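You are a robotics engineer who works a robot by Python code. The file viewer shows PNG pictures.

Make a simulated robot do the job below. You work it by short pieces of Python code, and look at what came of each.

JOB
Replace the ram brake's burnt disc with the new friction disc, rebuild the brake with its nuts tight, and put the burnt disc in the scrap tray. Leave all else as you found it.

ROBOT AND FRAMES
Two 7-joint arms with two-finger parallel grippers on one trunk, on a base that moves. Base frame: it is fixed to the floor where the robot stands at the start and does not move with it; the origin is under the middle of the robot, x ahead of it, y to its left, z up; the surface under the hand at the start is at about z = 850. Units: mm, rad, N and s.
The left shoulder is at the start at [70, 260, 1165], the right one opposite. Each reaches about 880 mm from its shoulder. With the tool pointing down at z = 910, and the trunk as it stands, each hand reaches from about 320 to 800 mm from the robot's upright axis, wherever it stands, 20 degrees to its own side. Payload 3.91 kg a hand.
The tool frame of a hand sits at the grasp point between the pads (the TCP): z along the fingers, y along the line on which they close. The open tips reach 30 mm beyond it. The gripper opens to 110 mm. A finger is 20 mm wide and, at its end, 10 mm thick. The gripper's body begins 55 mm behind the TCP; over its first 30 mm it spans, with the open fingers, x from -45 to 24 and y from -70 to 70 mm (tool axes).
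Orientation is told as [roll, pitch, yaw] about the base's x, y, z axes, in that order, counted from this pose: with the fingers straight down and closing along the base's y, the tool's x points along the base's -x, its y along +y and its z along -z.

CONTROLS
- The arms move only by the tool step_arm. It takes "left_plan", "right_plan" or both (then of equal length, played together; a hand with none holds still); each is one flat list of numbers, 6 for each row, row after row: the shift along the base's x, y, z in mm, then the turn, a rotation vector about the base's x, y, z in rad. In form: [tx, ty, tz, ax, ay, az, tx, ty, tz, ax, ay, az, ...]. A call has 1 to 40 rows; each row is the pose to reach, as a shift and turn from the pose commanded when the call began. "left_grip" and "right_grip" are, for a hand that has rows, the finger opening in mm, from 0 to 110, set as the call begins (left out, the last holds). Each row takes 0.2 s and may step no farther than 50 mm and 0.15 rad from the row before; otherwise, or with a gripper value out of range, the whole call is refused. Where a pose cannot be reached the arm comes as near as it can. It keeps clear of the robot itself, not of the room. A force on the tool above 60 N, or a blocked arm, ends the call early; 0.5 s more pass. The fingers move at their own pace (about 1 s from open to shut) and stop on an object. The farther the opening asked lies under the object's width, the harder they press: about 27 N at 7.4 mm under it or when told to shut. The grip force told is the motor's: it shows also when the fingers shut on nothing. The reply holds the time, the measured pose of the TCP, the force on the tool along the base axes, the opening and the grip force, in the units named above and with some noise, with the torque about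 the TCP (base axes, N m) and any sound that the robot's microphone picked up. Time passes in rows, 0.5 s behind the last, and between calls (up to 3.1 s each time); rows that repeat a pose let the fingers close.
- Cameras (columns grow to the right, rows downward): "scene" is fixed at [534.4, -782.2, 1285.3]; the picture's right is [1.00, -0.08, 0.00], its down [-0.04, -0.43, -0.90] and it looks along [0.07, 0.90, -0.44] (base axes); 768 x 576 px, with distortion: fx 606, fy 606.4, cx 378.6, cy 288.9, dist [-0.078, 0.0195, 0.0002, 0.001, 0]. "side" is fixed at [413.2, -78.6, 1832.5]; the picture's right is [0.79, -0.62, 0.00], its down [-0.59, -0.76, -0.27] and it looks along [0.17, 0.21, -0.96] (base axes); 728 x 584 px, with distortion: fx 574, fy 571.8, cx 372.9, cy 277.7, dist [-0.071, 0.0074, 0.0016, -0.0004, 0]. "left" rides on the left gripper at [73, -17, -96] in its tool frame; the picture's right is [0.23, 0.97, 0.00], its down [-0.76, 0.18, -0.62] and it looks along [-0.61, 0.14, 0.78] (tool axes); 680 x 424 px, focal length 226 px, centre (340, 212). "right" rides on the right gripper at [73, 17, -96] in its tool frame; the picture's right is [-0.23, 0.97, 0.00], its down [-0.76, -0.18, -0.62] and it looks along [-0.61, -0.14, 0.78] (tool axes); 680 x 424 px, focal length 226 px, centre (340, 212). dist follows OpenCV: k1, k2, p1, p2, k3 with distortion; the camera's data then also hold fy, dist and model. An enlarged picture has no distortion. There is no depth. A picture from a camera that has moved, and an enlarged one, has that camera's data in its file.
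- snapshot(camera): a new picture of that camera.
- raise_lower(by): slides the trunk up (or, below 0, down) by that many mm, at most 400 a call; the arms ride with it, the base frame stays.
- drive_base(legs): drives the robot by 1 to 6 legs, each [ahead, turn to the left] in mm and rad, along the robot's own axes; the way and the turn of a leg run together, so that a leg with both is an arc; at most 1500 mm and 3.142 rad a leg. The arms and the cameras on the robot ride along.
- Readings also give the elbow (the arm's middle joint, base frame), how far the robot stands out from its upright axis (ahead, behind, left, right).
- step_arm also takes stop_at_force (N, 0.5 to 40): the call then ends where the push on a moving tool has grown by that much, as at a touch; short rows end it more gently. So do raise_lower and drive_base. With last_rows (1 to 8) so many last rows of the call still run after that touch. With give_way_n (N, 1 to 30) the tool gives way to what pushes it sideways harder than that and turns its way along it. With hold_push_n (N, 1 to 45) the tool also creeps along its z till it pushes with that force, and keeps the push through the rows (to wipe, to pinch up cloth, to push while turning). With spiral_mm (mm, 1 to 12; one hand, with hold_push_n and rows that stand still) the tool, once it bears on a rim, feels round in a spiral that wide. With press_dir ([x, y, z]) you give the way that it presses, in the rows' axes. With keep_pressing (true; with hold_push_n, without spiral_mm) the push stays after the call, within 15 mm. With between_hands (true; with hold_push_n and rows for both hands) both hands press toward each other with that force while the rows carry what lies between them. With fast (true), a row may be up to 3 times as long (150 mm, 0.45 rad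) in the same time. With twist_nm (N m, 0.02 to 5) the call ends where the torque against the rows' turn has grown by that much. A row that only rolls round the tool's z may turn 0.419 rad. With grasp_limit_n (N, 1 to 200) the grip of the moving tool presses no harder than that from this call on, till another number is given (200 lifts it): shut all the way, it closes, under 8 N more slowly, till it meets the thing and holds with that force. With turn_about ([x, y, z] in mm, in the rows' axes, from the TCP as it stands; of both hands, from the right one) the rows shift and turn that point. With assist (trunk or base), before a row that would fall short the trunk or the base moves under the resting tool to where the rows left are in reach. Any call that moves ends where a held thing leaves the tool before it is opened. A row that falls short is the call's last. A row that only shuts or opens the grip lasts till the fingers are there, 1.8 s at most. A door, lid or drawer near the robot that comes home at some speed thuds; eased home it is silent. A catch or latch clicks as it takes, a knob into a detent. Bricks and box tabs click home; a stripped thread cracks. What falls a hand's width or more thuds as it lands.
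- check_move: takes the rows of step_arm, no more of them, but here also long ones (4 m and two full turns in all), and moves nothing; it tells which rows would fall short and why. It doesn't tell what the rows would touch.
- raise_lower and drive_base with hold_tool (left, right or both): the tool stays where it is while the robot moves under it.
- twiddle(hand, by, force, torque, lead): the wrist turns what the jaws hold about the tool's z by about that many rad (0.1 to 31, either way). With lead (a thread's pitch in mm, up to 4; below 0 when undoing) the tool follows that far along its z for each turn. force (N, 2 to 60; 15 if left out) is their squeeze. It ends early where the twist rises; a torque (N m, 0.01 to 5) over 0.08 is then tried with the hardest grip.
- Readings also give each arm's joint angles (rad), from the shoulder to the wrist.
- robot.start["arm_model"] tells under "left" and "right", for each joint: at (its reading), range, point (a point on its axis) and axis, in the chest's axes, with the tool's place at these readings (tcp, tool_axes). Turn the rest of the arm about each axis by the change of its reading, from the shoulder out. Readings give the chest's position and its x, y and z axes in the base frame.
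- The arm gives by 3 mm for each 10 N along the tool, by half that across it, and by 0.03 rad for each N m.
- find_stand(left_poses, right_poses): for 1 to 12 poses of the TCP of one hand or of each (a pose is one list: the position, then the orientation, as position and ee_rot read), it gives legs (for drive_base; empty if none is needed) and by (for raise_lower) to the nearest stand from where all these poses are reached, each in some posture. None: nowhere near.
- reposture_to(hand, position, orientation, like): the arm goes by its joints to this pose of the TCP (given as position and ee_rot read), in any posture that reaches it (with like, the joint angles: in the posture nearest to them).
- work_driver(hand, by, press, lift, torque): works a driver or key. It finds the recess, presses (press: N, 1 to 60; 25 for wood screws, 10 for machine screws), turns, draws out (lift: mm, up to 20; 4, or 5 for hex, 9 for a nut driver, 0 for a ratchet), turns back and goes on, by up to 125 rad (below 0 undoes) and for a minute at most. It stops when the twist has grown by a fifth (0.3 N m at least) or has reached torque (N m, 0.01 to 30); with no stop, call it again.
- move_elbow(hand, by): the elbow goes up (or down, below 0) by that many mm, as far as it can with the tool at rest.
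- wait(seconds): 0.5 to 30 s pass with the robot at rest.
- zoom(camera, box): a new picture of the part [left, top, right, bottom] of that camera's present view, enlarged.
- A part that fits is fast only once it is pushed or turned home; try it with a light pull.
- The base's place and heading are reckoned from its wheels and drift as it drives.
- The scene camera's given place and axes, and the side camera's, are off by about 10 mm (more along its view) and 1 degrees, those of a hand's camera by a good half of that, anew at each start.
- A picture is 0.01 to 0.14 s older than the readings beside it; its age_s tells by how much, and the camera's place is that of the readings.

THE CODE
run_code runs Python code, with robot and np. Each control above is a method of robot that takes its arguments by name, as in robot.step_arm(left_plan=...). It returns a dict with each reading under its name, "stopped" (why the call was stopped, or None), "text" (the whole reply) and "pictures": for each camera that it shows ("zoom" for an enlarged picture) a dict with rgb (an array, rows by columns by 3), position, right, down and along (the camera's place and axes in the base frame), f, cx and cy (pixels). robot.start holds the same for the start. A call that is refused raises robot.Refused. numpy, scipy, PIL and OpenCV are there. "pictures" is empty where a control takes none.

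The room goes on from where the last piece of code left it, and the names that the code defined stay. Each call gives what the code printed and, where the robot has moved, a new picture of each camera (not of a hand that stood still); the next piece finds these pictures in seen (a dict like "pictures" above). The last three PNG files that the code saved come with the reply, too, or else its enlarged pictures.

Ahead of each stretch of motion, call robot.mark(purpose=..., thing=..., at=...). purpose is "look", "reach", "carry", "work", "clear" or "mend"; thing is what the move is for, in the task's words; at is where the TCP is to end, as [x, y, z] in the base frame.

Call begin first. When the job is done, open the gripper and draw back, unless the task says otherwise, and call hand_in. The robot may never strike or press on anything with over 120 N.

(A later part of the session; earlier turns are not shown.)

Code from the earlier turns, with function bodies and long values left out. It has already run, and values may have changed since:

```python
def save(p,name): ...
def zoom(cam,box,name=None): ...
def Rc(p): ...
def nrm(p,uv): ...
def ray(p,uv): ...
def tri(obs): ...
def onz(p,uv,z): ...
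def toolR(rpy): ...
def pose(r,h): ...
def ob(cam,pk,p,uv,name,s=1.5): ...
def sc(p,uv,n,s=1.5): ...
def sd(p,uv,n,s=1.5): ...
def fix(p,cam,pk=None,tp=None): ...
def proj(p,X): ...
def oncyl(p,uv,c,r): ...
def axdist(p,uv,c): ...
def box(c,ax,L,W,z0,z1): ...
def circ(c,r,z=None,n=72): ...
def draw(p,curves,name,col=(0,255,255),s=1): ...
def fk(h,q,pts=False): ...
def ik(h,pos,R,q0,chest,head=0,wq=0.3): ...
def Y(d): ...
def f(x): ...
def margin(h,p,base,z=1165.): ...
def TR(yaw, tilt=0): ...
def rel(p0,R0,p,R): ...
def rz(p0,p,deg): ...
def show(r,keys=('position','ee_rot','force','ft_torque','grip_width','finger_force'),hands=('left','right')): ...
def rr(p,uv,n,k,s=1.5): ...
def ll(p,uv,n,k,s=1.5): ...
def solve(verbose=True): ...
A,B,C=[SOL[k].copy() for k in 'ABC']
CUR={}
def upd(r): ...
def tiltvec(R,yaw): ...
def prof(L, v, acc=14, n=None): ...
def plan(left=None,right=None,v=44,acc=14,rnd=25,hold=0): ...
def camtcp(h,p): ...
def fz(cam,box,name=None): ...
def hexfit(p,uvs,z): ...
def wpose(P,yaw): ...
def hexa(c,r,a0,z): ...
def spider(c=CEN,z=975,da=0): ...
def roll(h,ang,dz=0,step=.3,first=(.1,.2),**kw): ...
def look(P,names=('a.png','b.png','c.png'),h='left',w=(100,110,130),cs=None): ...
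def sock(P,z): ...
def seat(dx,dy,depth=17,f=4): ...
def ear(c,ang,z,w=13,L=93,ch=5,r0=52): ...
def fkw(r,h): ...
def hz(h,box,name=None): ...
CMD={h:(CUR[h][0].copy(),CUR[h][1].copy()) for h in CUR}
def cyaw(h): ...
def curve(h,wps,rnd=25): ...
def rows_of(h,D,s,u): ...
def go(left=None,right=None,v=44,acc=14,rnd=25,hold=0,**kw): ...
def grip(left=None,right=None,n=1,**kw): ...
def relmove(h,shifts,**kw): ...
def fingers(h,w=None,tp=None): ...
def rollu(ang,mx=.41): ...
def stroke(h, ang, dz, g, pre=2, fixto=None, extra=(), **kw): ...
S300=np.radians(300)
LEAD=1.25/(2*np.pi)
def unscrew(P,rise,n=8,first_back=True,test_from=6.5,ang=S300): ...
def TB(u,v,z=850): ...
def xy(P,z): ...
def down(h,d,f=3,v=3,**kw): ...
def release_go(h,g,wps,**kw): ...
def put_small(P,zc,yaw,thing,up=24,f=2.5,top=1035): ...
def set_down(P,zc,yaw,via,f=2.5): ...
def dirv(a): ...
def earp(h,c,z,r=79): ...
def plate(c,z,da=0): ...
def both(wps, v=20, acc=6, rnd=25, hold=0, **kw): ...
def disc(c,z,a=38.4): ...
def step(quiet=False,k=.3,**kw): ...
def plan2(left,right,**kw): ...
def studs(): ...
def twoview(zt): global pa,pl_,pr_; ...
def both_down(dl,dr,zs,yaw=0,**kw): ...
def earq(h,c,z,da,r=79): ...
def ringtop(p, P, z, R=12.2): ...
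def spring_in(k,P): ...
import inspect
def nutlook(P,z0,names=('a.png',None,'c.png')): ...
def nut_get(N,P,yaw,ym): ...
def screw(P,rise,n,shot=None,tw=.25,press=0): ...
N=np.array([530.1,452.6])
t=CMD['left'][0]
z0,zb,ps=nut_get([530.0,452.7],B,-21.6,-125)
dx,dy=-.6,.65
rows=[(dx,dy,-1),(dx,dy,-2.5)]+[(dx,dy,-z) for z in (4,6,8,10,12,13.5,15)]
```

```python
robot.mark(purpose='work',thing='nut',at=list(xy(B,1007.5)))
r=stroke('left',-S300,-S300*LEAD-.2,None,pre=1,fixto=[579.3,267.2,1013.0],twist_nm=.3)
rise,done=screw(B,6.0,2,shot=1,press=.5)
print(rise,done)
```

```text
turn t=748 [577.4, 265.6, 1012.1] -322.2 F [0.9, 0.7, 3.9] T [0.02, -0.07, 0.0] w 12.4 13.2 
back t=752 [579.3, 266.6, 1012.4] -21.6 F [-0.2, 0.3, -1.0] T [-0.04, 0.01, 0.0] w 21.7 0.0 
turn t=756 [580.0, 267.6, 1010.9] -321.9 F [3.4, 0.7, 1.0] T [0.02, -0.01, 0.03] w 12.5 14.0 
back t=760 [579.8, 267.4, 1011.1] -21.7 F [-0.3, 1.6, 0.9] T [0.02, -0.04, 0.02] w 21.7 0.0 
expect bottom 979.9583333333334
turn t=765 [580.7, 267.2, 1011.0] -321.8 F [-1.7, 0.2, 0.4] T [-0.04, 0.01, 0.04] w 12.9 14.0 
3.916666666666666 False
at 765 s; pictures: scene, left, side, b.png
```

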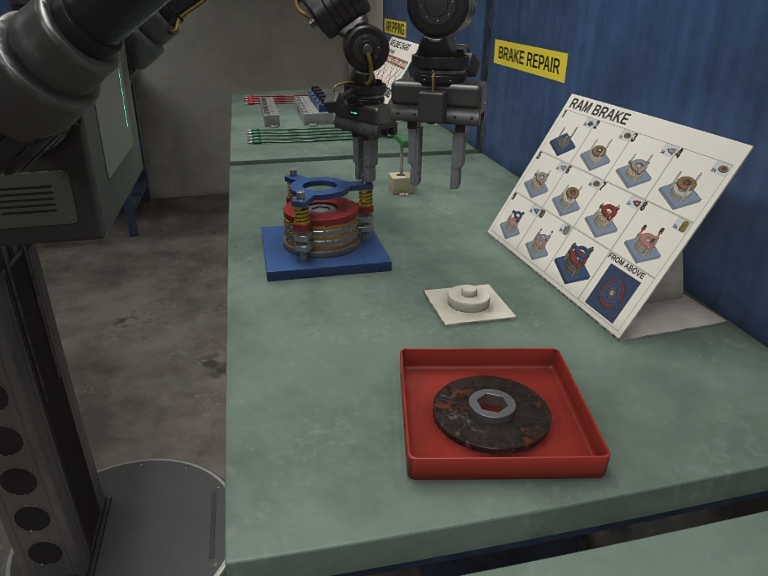

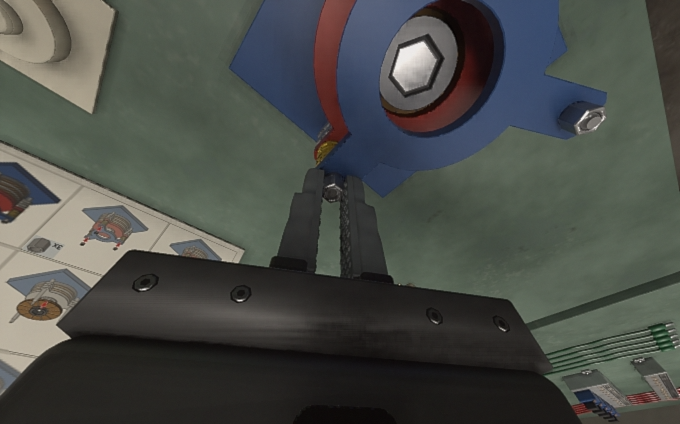

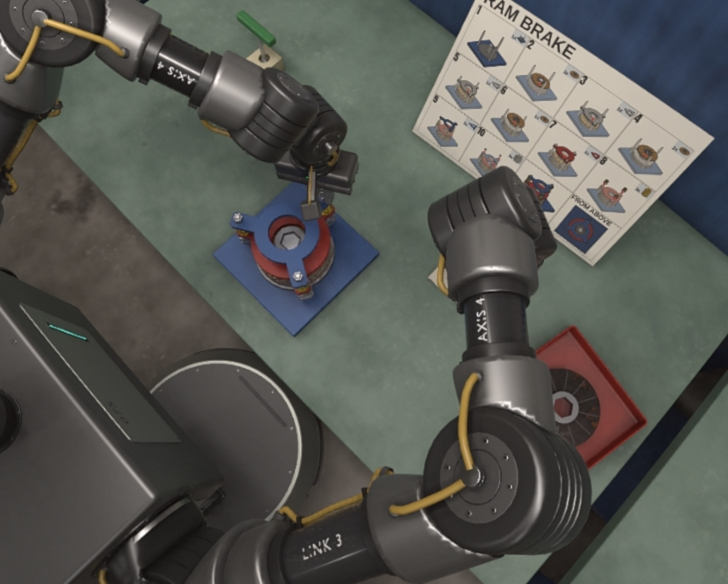

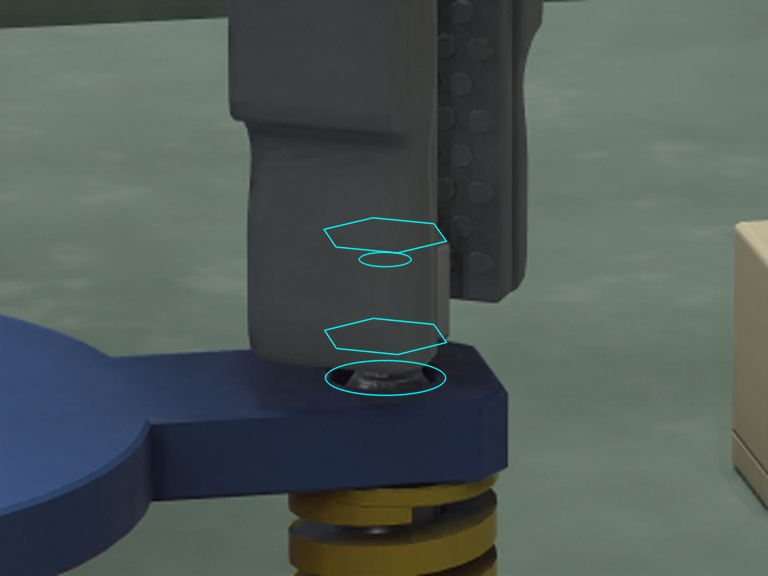

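```python
rise,done=screw(B,rise,2)
print(rise,done)
rise,done=screw(B,rise,1,tw=.1)
print(rise,done)
ps=look(xy(B,984),cs=[hexa(B,7.5,cyaw('left'),987),hexa(B,7.5,cyaw('left'),975),circ(B,3,989.1)],w=(40,100,80),names=('a.png',None,'c.png'))
```

```text
back t=769 [580.7, 266.6, 1012.7] -21.7 F [-0.1, 0.2, 0.7] T [-0.01, 0.02, 0.0] w 21.5 0.1 
turn t=774 [580.0, 267.1, 1011.8] -321.8 F [-1.2, 0.6, 2.5] T [0.04, -0.01, 0.0] w 12.4 14.0 
back t=778 [579.4, 268.5, 1009.3] -21.5 F [-0.1, 0.2, 0.1] T [-0.01, 0.01, -0.01] w 21.4 0.0 
turn t=782 [578.4, 267.0, 1009.7] -321.9 F [-3.2, -2.7, -0.4] T [-0.03, 0.03, 0.03] w 12.3 14.4 
1.8333333333333324 False
back t=786 [579.3, 267.4, 1010.4] -21.7 F [0.2, -0.4, 0.1] T [0.0, 0.02, -0.02] w 21.3 0.0 
turn t=790 [578.9, 267.1, 1008.0] -303.9 F [1.4, -2.0, 0.0] T [-0.03, 0.0, 0.1] w 13.2 15.7 stopped in row 17 (left hand): the torque grew by the amount asked; the commanded pose is now the measured one
0.7916666666666656 True
at 790 s; pictures: scene, left, side, a.png, c.png
```

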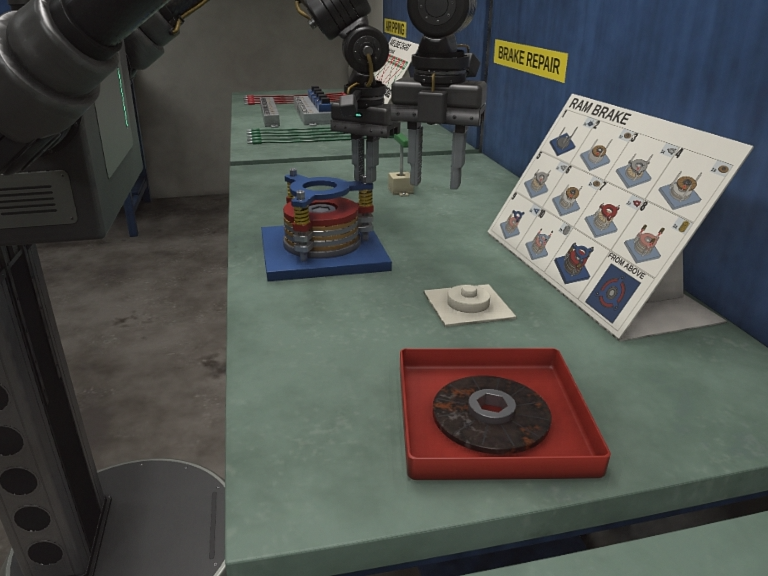

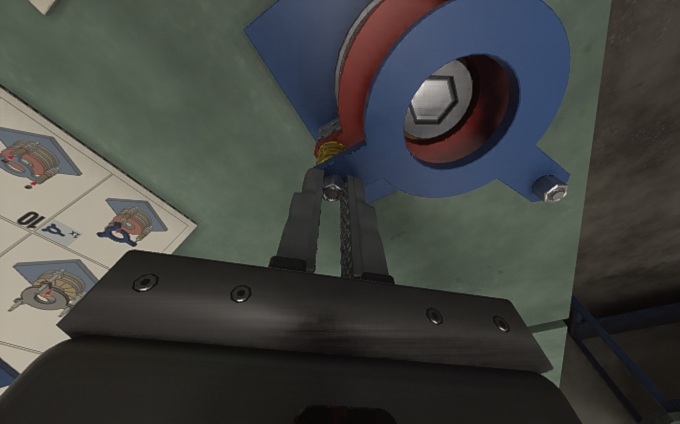

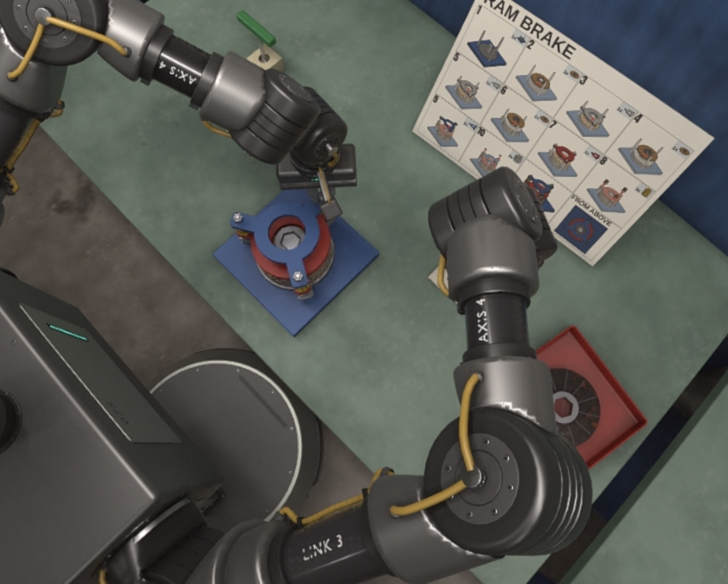

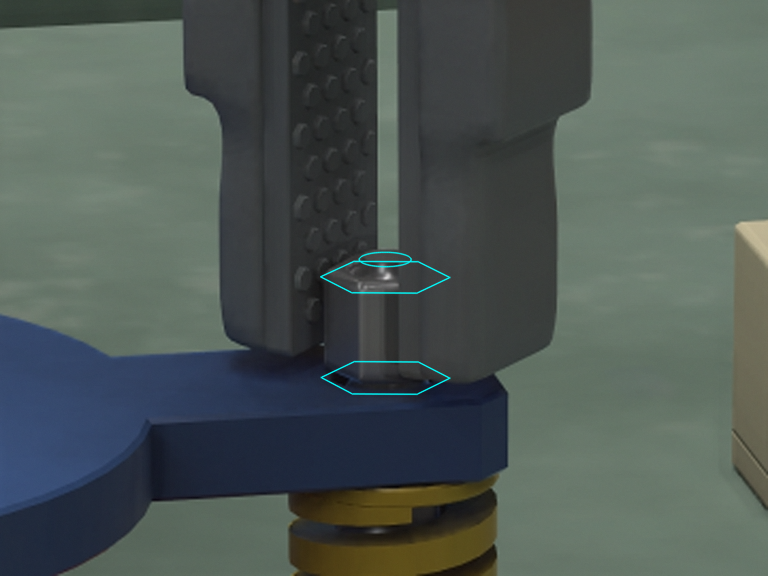

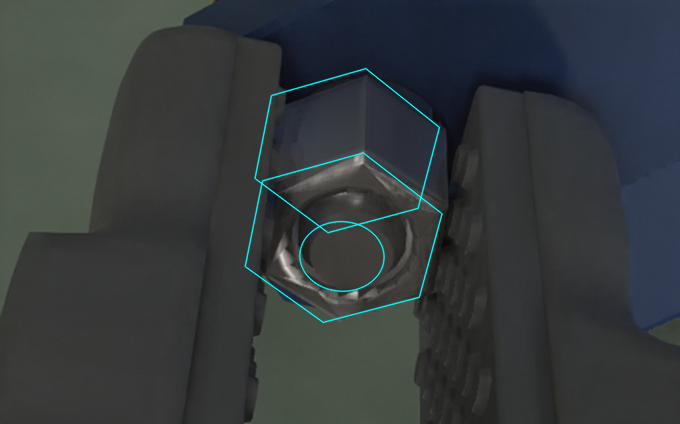

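```python
Wp=np.array([680.4,615.8])
CMD['left']=(CUR['left'][0].copy(),CUR['left'][1].copy())
t=CMD['left'][0]
wps=[(xy(t,1065),-292),(xy(Wp,1065),-171.6),(xy(Wp,1018),-171.6)]
print(robot.check_move(**plan(left=wps,rnd=[25,30]))['text'])
robot.mark(purpose='reach',thing='T-wrench',at=list(xy(Wp,972)))
r=release_go('left',110,wps,rnd=[25,30],hold=1,k=.4)
def handle(P,a,z,L=45,W=8):
    d=np.array([np.cos(np.radians(a)),np.sin(np.radians(a))]);n=np.array([-d[1],d[0]])
    return np.array([np.r_[P[:2]+i*L*d+j*W*n,z] for i,j in ((1,1),(1,-1),(-1,-1),(-1,1),(1,1))])
pa,pb,pc=look(xy(Wp,975),cs=[handle(Wp,98.4,979.3),handle(Wp,98.4,965.3)]+fingers('left'),w=(100,120,330),names=('a.png',None,'c.png'))
```

```text
every row is in reach
t 796.1 stopped: None
  left [679.4, 614.6, 1019.6] [0.0, -0.002, -2.998] [-0.1, 0.6, 0.4] [0.05, 0.0, -0.02] 110.0 0.0 j7 -1.147
  > left joints allow a turn about the tool's z of: [1.92, -4.189]
   cmd left [ 680.    615.32 1018.64] -171.7 [-0.12  0.79 -0.  ]
at 796 s; pictures: scene, left, side, a.png, c.png
```

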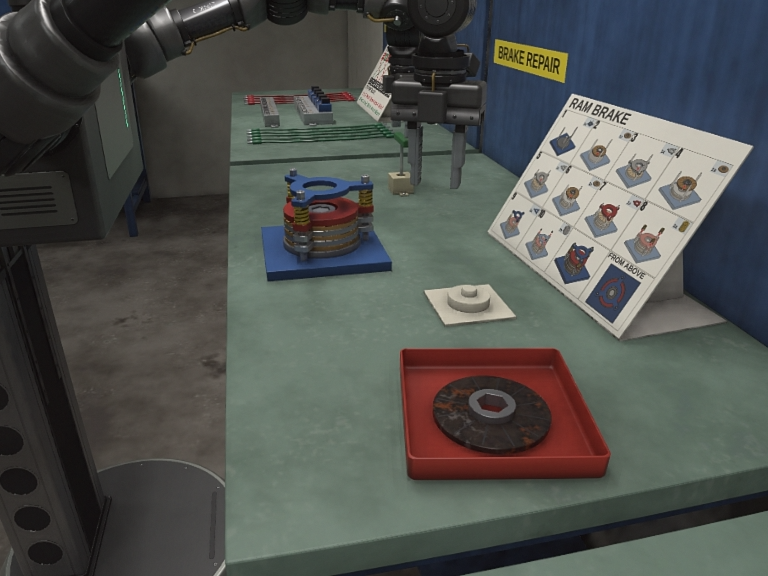

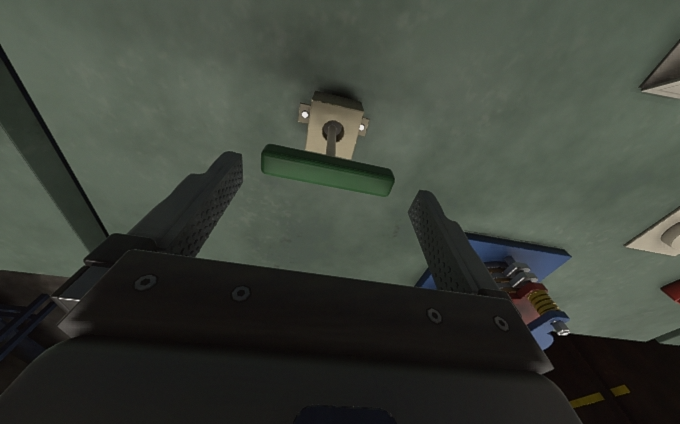

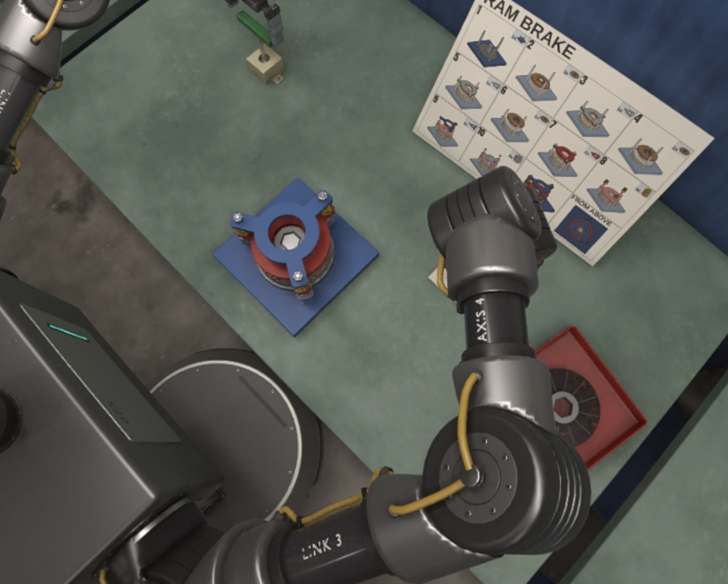

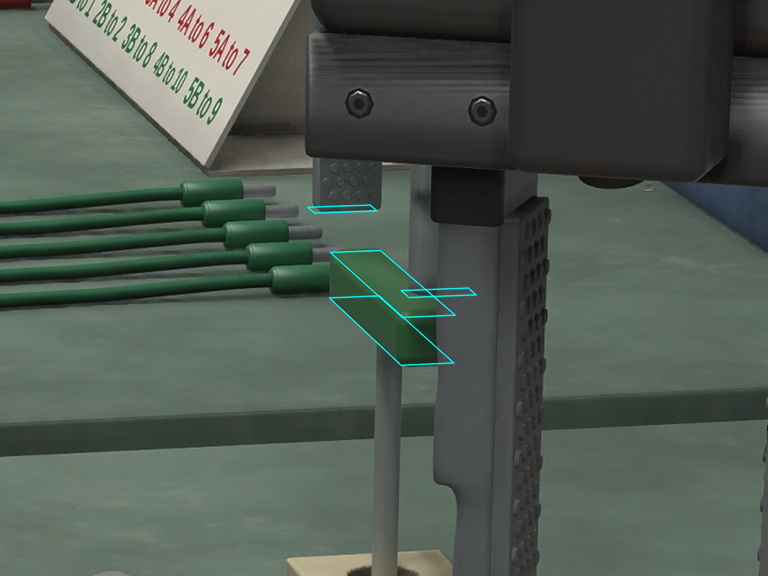

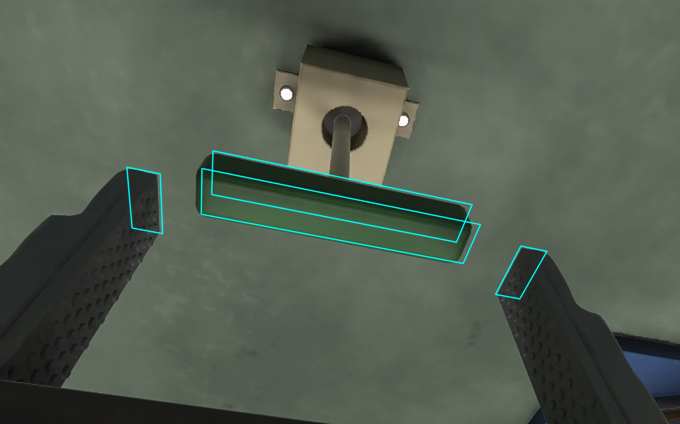

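```python
from PIL import Image
ims=[]
for P,a in ((A,32),(B,4),(C,33)):
    pa,pb,pc=look(xy(P,982),cs=[hexa(P,7.5,a,987.6),hexa(P,7.5,a,975.6)],w=(24,24,80),names=('t1.png','t2.png',None))
    ims.append([Image.open(n).convert('RGB').resize((512,400)).copy() for n in ('t1.png','t2.png')])
M=Image.new('RGB',(1536,800))
for i,(a,b) in enumerate(ims): M.paste(a,(512*i,0));M.paste(b,(512*i,400))
M.save('m.png')
```

```text
at 796 s; pictures: t1.png, t2.png, m.png
```

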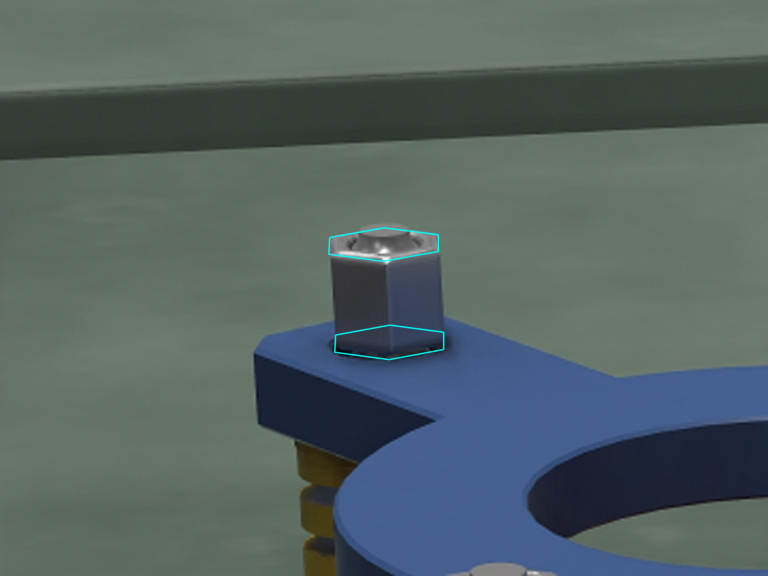

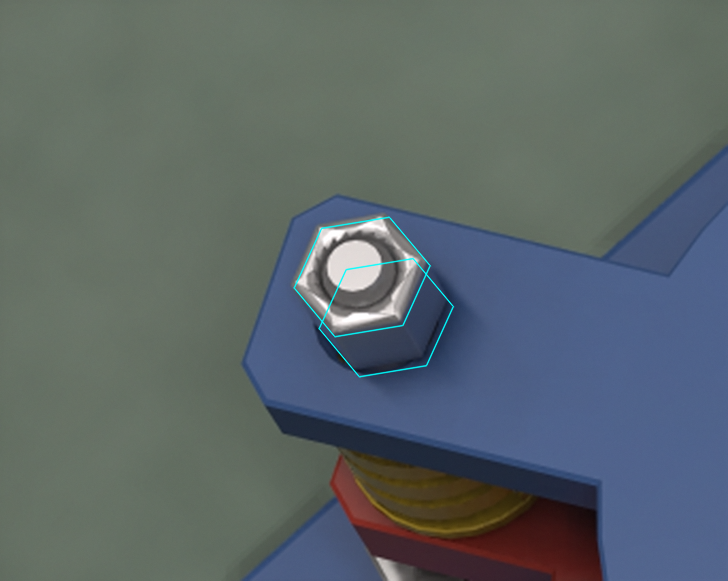

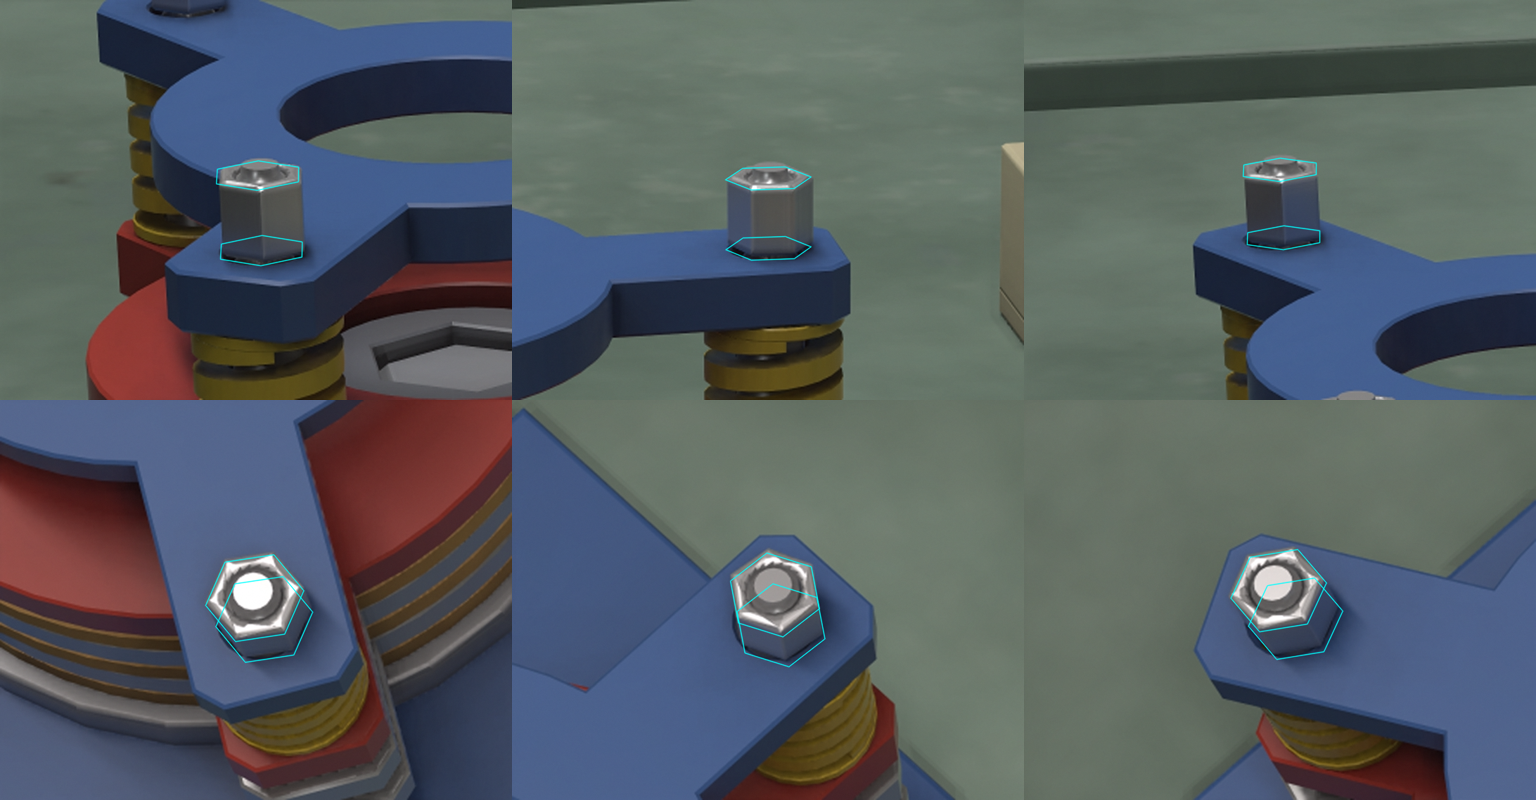

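```python
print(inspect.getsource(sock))
r=go(left=[((680.4,616.8,972),-171.6)],v=16,acc=6,stop_at_force=6,quiet=True);print(r['left_position'],r['stopped'])
r=grip(left=0);assert 89<r['left_grip_width']<93
WG=np.array(r['left_position'])
robot.mark(purpose='carry',thing='T-wrench',at=list(xy(B,1093)))
t=CMD['left'][0]
r=go(left=[(xy(t,1140),-171.6),(xy(B,1140),-175),(xy(B,WG[2]+139),-175)],rnd=[60,15],v=38,acc=9,hold=1,k=.4)
zs=r['left_position'][2]-WG[2]+972-117
pa,pb,pc=look(xy(B,992),cs=[hexa(B,7.5,5,987.6),hexa(B,7.5,5,975.6)]+list(sock(B,zs)),w=(50,100,80),names=('a.png',None,'c.png'))
print(zs)
```

```text
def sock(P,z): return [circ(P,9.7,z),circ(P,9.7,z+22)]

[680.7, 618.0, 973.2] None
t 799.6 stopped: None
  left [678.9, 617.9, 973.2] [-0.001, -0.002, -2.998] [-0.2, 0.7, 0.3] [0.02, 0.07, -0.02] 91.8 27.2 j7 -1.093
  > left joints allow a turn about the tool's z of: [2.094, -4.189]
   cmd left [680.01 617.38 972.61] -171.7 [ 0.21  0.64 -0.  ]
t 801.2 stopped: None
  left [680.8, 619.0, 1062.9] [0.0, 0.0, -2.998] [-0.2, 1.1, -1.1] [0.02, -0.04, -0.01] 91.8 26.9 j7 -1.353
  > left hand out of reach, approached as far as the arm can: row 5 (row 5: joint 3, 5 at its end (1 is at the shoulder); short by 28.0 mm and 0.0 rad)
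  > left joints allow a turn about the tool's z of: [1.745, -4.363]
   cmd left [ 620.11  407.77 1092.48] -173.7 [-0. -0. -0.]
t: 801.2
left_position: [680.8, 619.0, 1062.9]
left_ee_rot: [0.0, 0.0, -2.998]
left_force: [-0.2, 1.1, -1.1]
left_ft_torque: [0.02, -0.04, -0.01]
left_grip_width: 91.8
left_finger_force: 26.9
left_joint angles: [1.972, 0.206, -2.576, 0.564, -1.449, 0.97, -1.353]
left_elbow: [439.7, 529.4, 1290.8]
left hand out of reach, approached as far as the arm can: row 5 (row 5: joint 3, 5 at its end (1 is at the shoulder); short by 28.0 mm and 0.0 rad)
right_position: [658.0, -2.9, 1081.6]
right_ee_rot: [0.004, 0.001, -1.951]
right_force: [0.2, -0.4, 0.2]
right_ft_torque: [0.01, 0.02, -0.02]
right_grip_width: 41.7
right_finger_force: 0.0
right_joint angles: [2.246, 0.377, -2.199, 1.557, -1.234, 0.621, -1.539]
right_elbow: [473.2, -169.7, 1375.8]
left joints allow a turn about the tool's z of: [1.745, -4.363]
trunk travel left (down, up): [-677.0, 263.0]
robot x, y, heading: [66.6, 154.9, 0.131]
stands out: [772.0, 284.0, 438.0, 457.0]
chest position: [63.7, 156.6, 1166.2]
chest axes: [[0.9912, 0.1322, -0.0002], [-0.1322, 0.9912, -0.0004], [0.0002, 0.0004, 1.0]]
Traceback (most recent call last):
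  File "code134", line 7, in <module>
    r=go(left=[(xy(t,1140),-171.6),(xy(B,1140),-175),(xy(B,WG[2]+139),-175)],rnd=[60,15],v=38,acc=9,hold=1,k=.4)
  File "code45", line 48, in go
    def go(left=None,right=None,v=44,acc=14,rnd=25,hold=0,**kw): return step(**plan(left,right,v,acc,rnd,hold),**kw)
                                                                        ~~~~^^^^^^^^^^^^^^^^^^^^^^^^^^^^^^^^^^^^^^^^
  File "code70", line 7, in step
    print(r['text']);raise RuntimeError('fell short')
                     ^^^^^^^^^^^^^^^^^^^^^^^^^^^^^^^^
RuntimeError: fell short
at 801 s; pictures: scene, left, side
```

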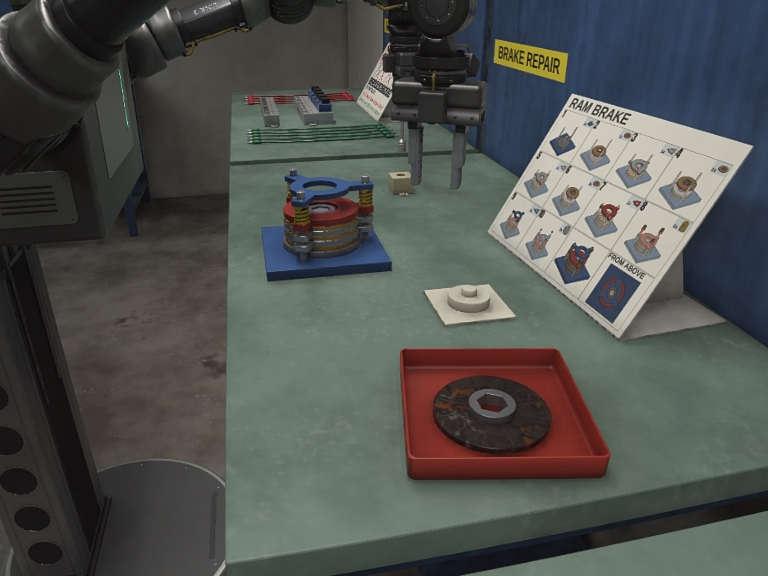

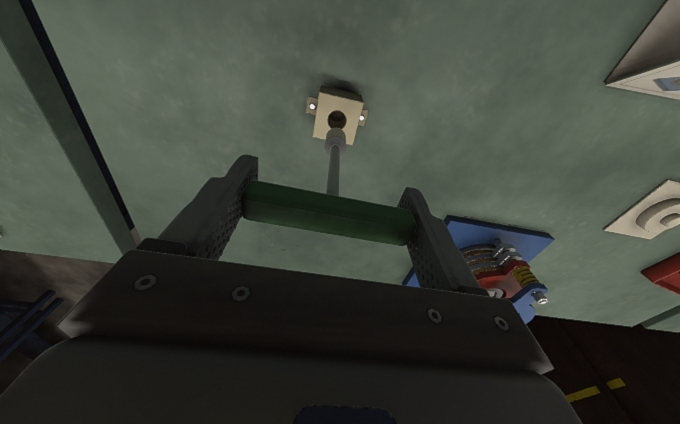

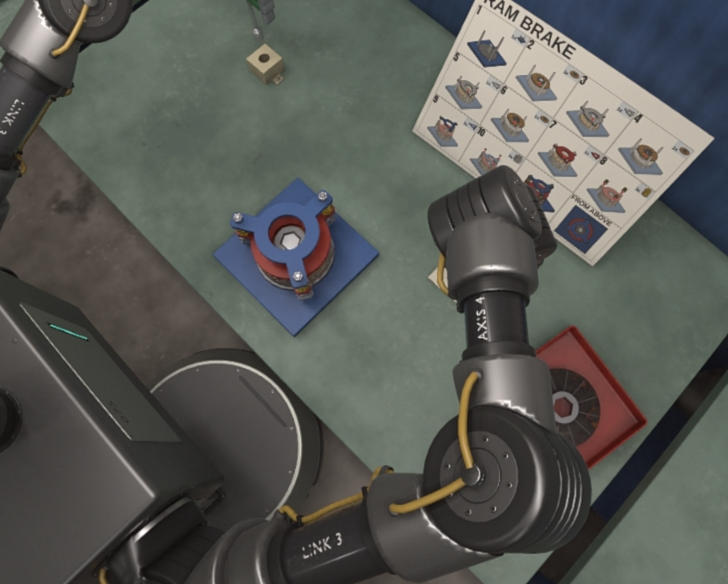

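```python
t=CMD['left'][0]
wps=[((625,440,1110),-173),(xy(B,1132),-175),(xy(B,WG[2]+139),-175)]
c=robot.check_move(**plan(left=wps,rnd=[60,15],v=38,acc=9));print(c['text'])
if 'every row is in reach' in c['text']:
    r=go(left=wps,rnd=[60,15],v=38,acc=9,hold=1,k=.4)
    zs=r['left_position'][2]-WG[2]+972-117
    pa,pb,pc=look(xy(B,992),cs=[hexa(B,7.5,5,987.6),hexa(B,7.5,5,975.6)]+list(sock(B,zs)),w=(50,100,80),names=('a.png',None,'c.png'))
    print(zs)
```

```text
every row is in reach
t 804.5 stopped: None
  left [578.4, 265.9, 1110.5] [0.002, -0.002, -3.05] [0.5, 0.2, -0.9] [0.01, 0.01, -0.01] 91.8 26.4 j7 -0.162
  > left joints allow a turn about the tool's z of: [3.142, -3.142]
   cmd left [ 579.15  266.53 1111.52] -174.9 [-0.87  0.72  0.  ]
992.3
at 805 s; pictures: scene, left, side, a.png, c.png
```

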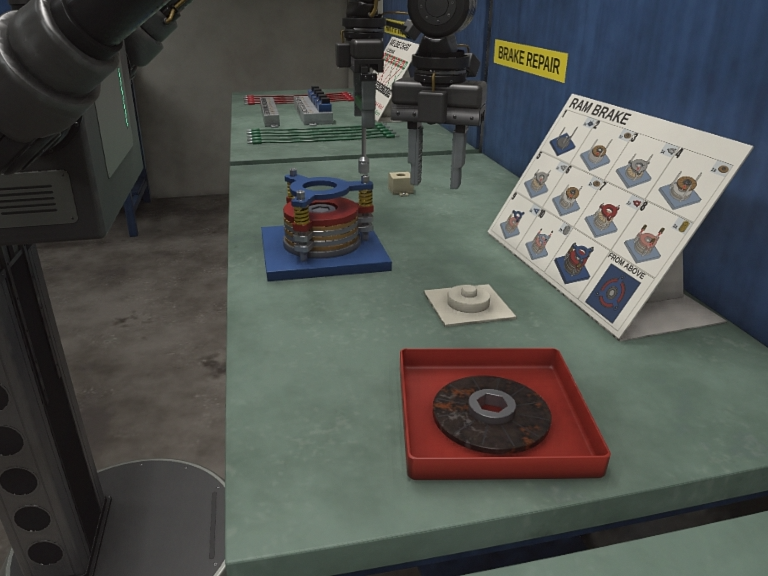

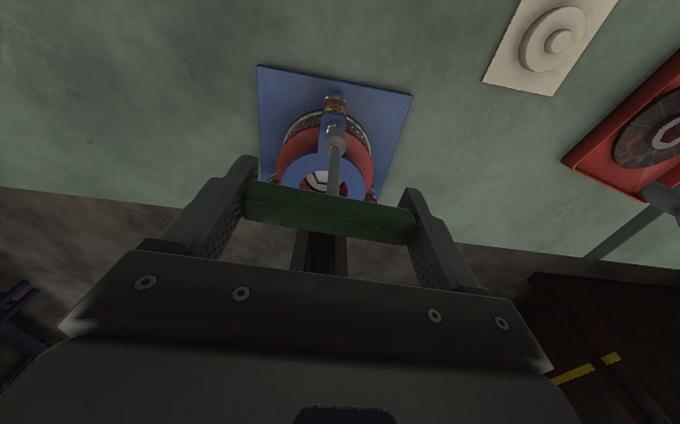

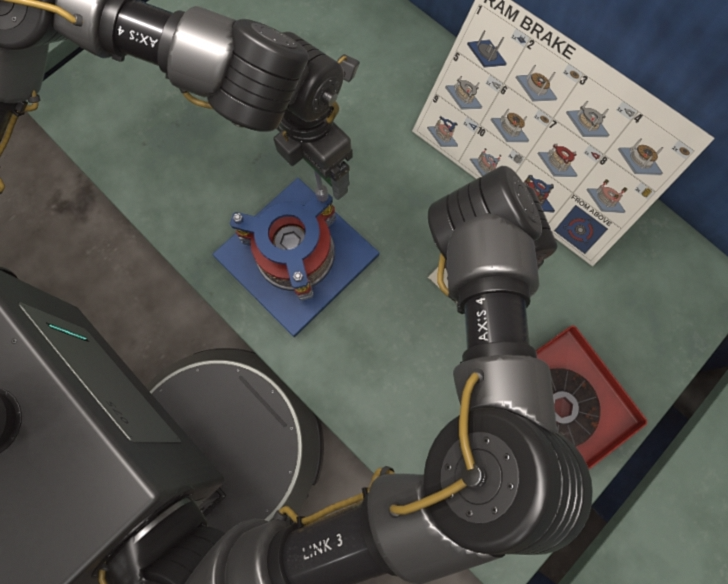

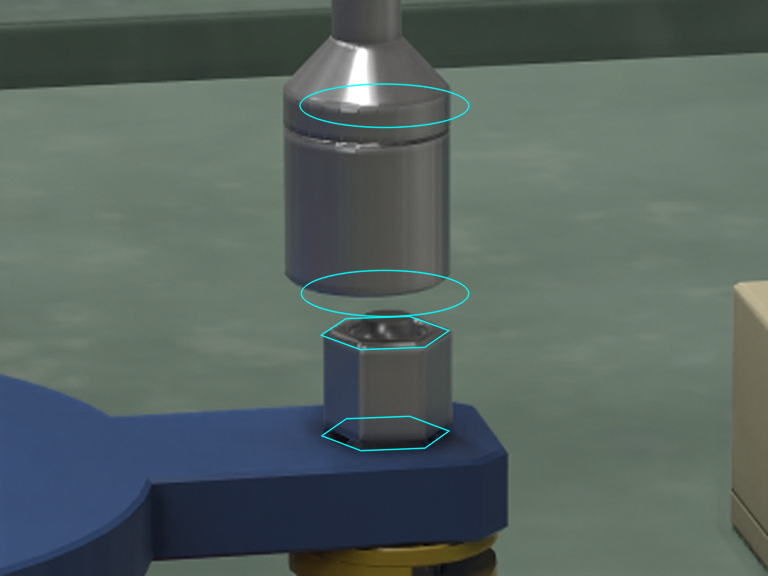

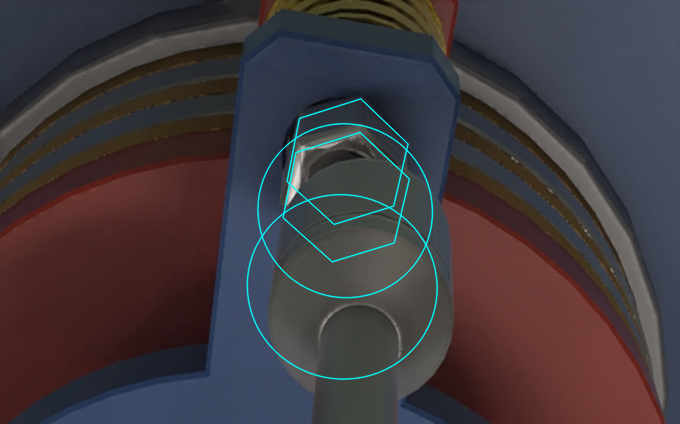

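```python
def socklook(P,a,names=('a.png',None,'c.png')):
    zs=CUR['left'][0][2]-WG[2]+972-117+2.3;print('socket tip',zs)
    return look(xy(P,992),cs=[hexa(P,7.5,a,987.6)]+list(sock(P,zs)),w=(50,100,80),names=names)
def sock_on(dx,dy,depth=20):
    rows=[(dx,dy,-1),(dx,dy,-3)]+[(dx,dy,-z) for z in np.arange(5,depth+.1,2.5)]
    return relmove('left',rows,stop_at_force=4)
r=sock_on(2.0,2.4)
ps=socklook(B,5)
```

```text
t 806.0 stopped: stopped in row 5 (left hand): the force on the tool changed by as much as was asked; the commanded pose now lies on the row's line, as far along as the tool got
  left [581.0, 267.7, 1107.2] [0.002, -0.003, -3.05] [-1.2, -0.3, -0.6] [-0.02, 0.01, -0.03] 91.8 27.0 j7 -0.169
  > left joints allow a turn about the tool's z of: [3.142, -3.142]
  > stopped in row 5 (left hand): the force on the tool changed by as much as was asked; the commanded pose now lies on the row's line, as far along as the tool got
   cmd left [ 581.15  268.93 1107.15] -174.9 [-0.87  0.72  0.  ]
socket tip 991.3
at 806 s; pictures: scene, left, side, a.png, c.png
```

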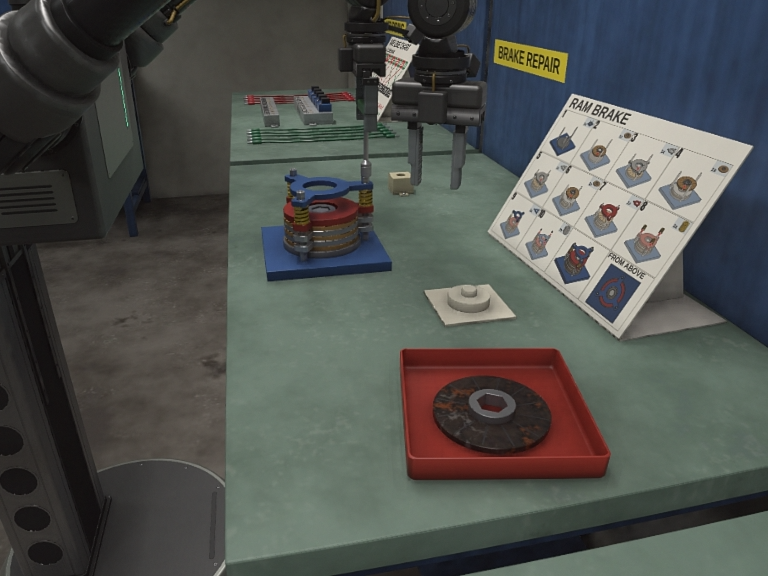

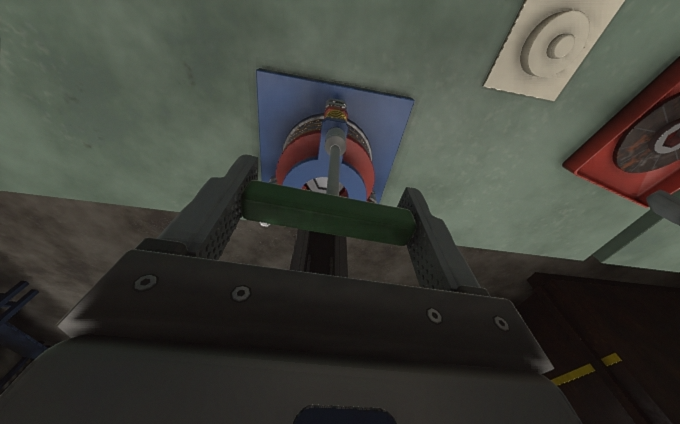

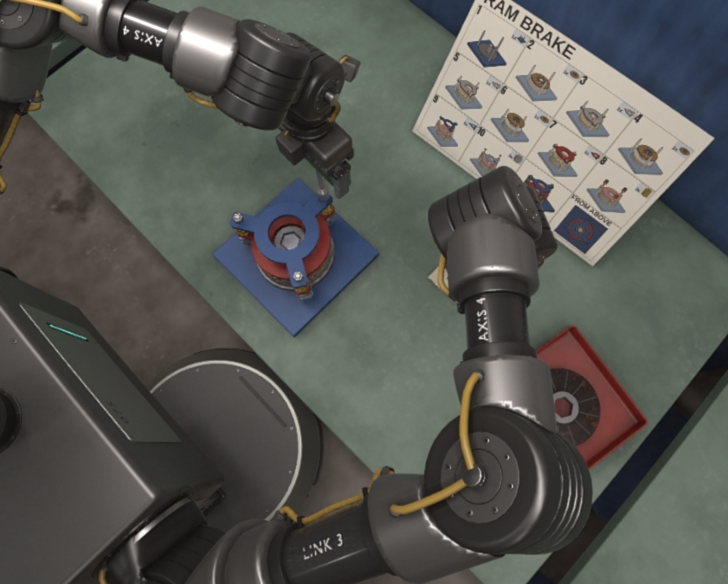

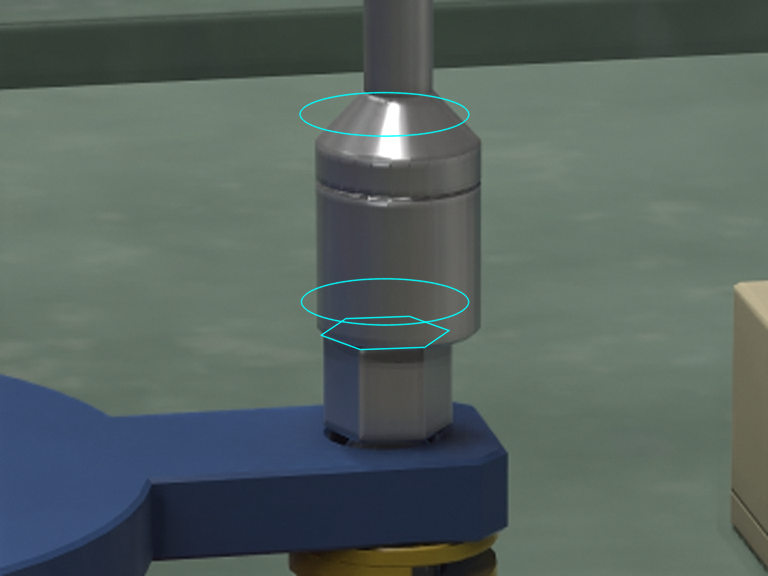

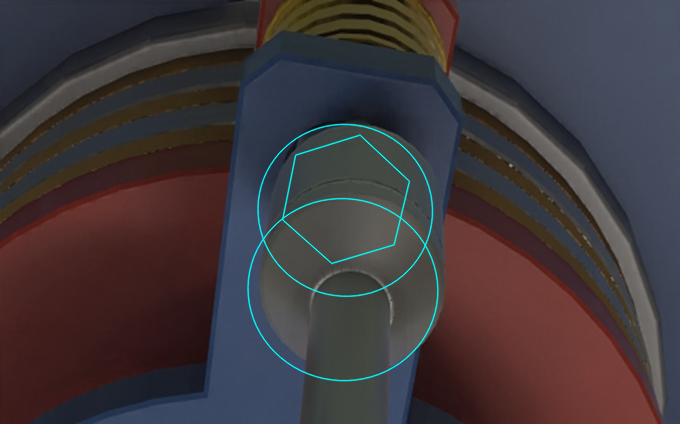

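```python
robot.mark(purpose='work',thing='nut',at=list(xy(B,1094)))
rows=[(-.4,.1,0),(-.8,.2,0),(-1.2,.3,0),(-1.5,.3,0)]+[(-1.5,.3,0)]*8
r=relmove('left',rows,hold_push_n=3)
ps=socklook(B,5)
```

```text
t 808.5 stopped: None
  left [579.9, 267.2, 1105.3] [0.0, -0.003, -3.05] [-0.6, 0.0, 1.4] [0.01, 0.03, 0.02] 91.8 26.8 j7 -0.166
  > left joints allow a turn about the tool's z of: [3.142, -3.142]
   cmd left [ 579.72  268.62 1105.3 ] -174.9 [-0.69  1.4   0.  ]
socket tip 989.3999999999999
at 809 s; pictures: scene, side, a.png, c.png
```

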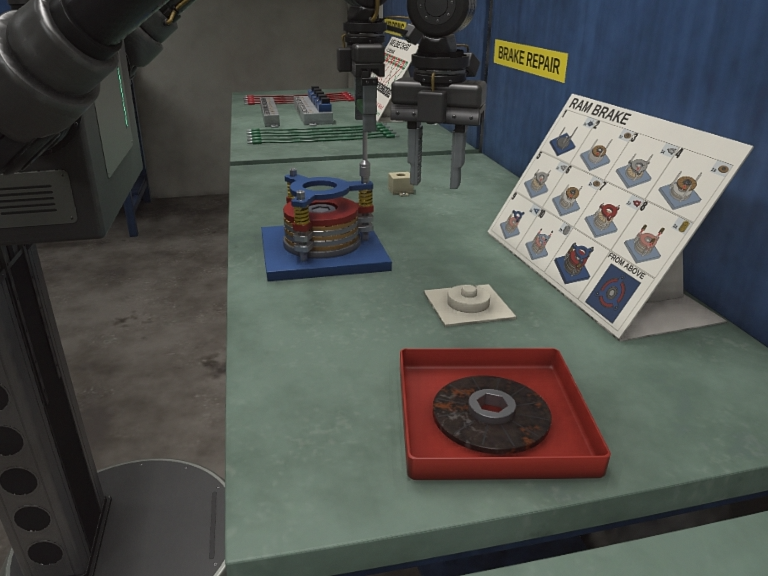

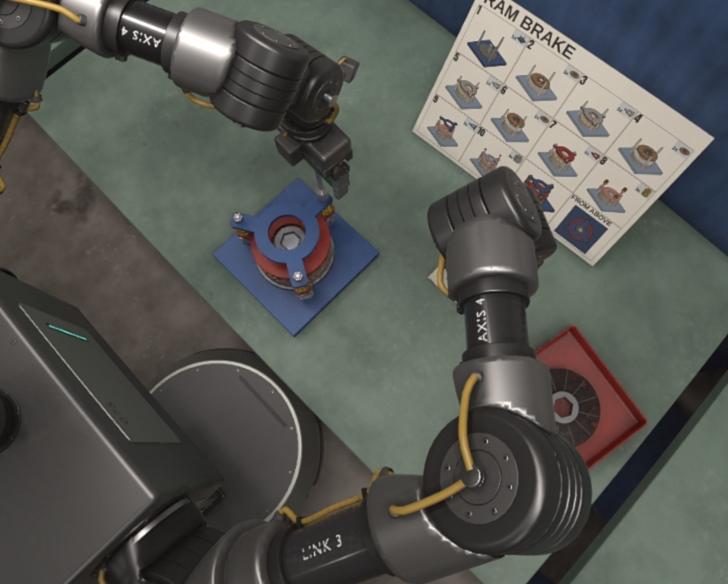

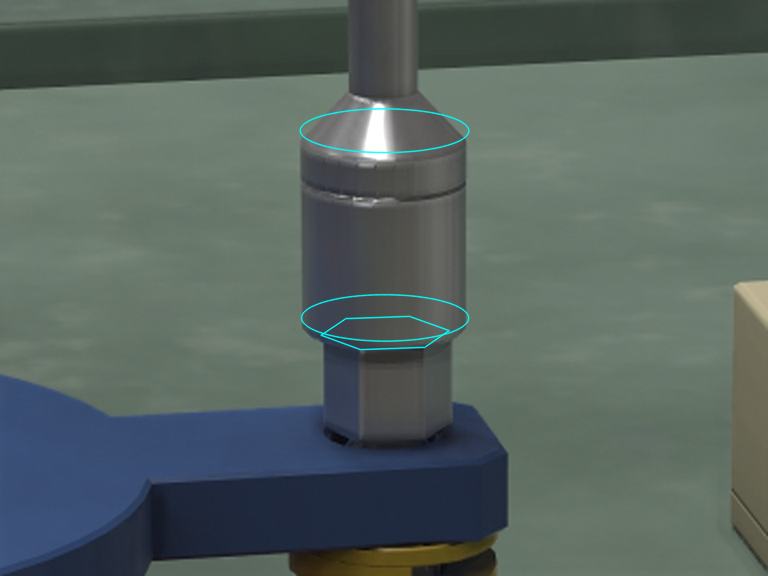

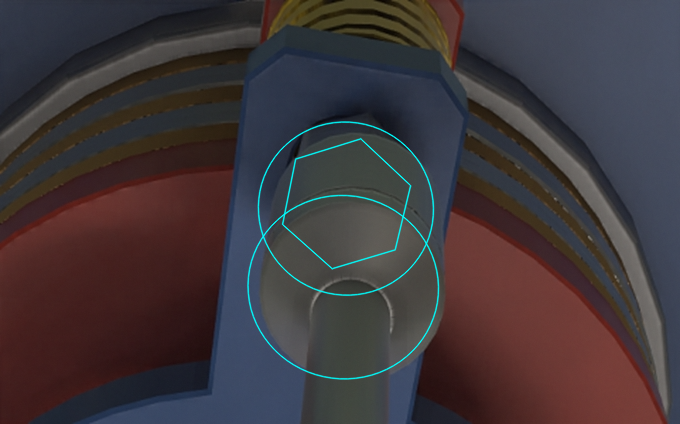

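```python
rows=[(.1,.4,0),(.2,.8,0),(.3,1.2,0),(.3,1.5,0)]+[(.3,1.5,0)]*8
r=relmove('left',rows,hold_push_n=3)
ps=socklook(B,5)
```

```text
t 811.2 stopped: None
  left [579.0, 269.3, 1104.9] [0.001, 0.0, -3.05] [1.7, -2.9, 0.3] [-0.21, 0.0, -0.05] 91.8 26.8 j7 -0.166
  > left joints allow a turn about the tool's z of: [3.142, -3.142]
   cmd left [ 580.02  270.12 1104.9 ] -174.9 [-0.69  1.4   0.  ]
socket tip 989.0
at 811 s; pictures: scene, side, a.png, c.png
```

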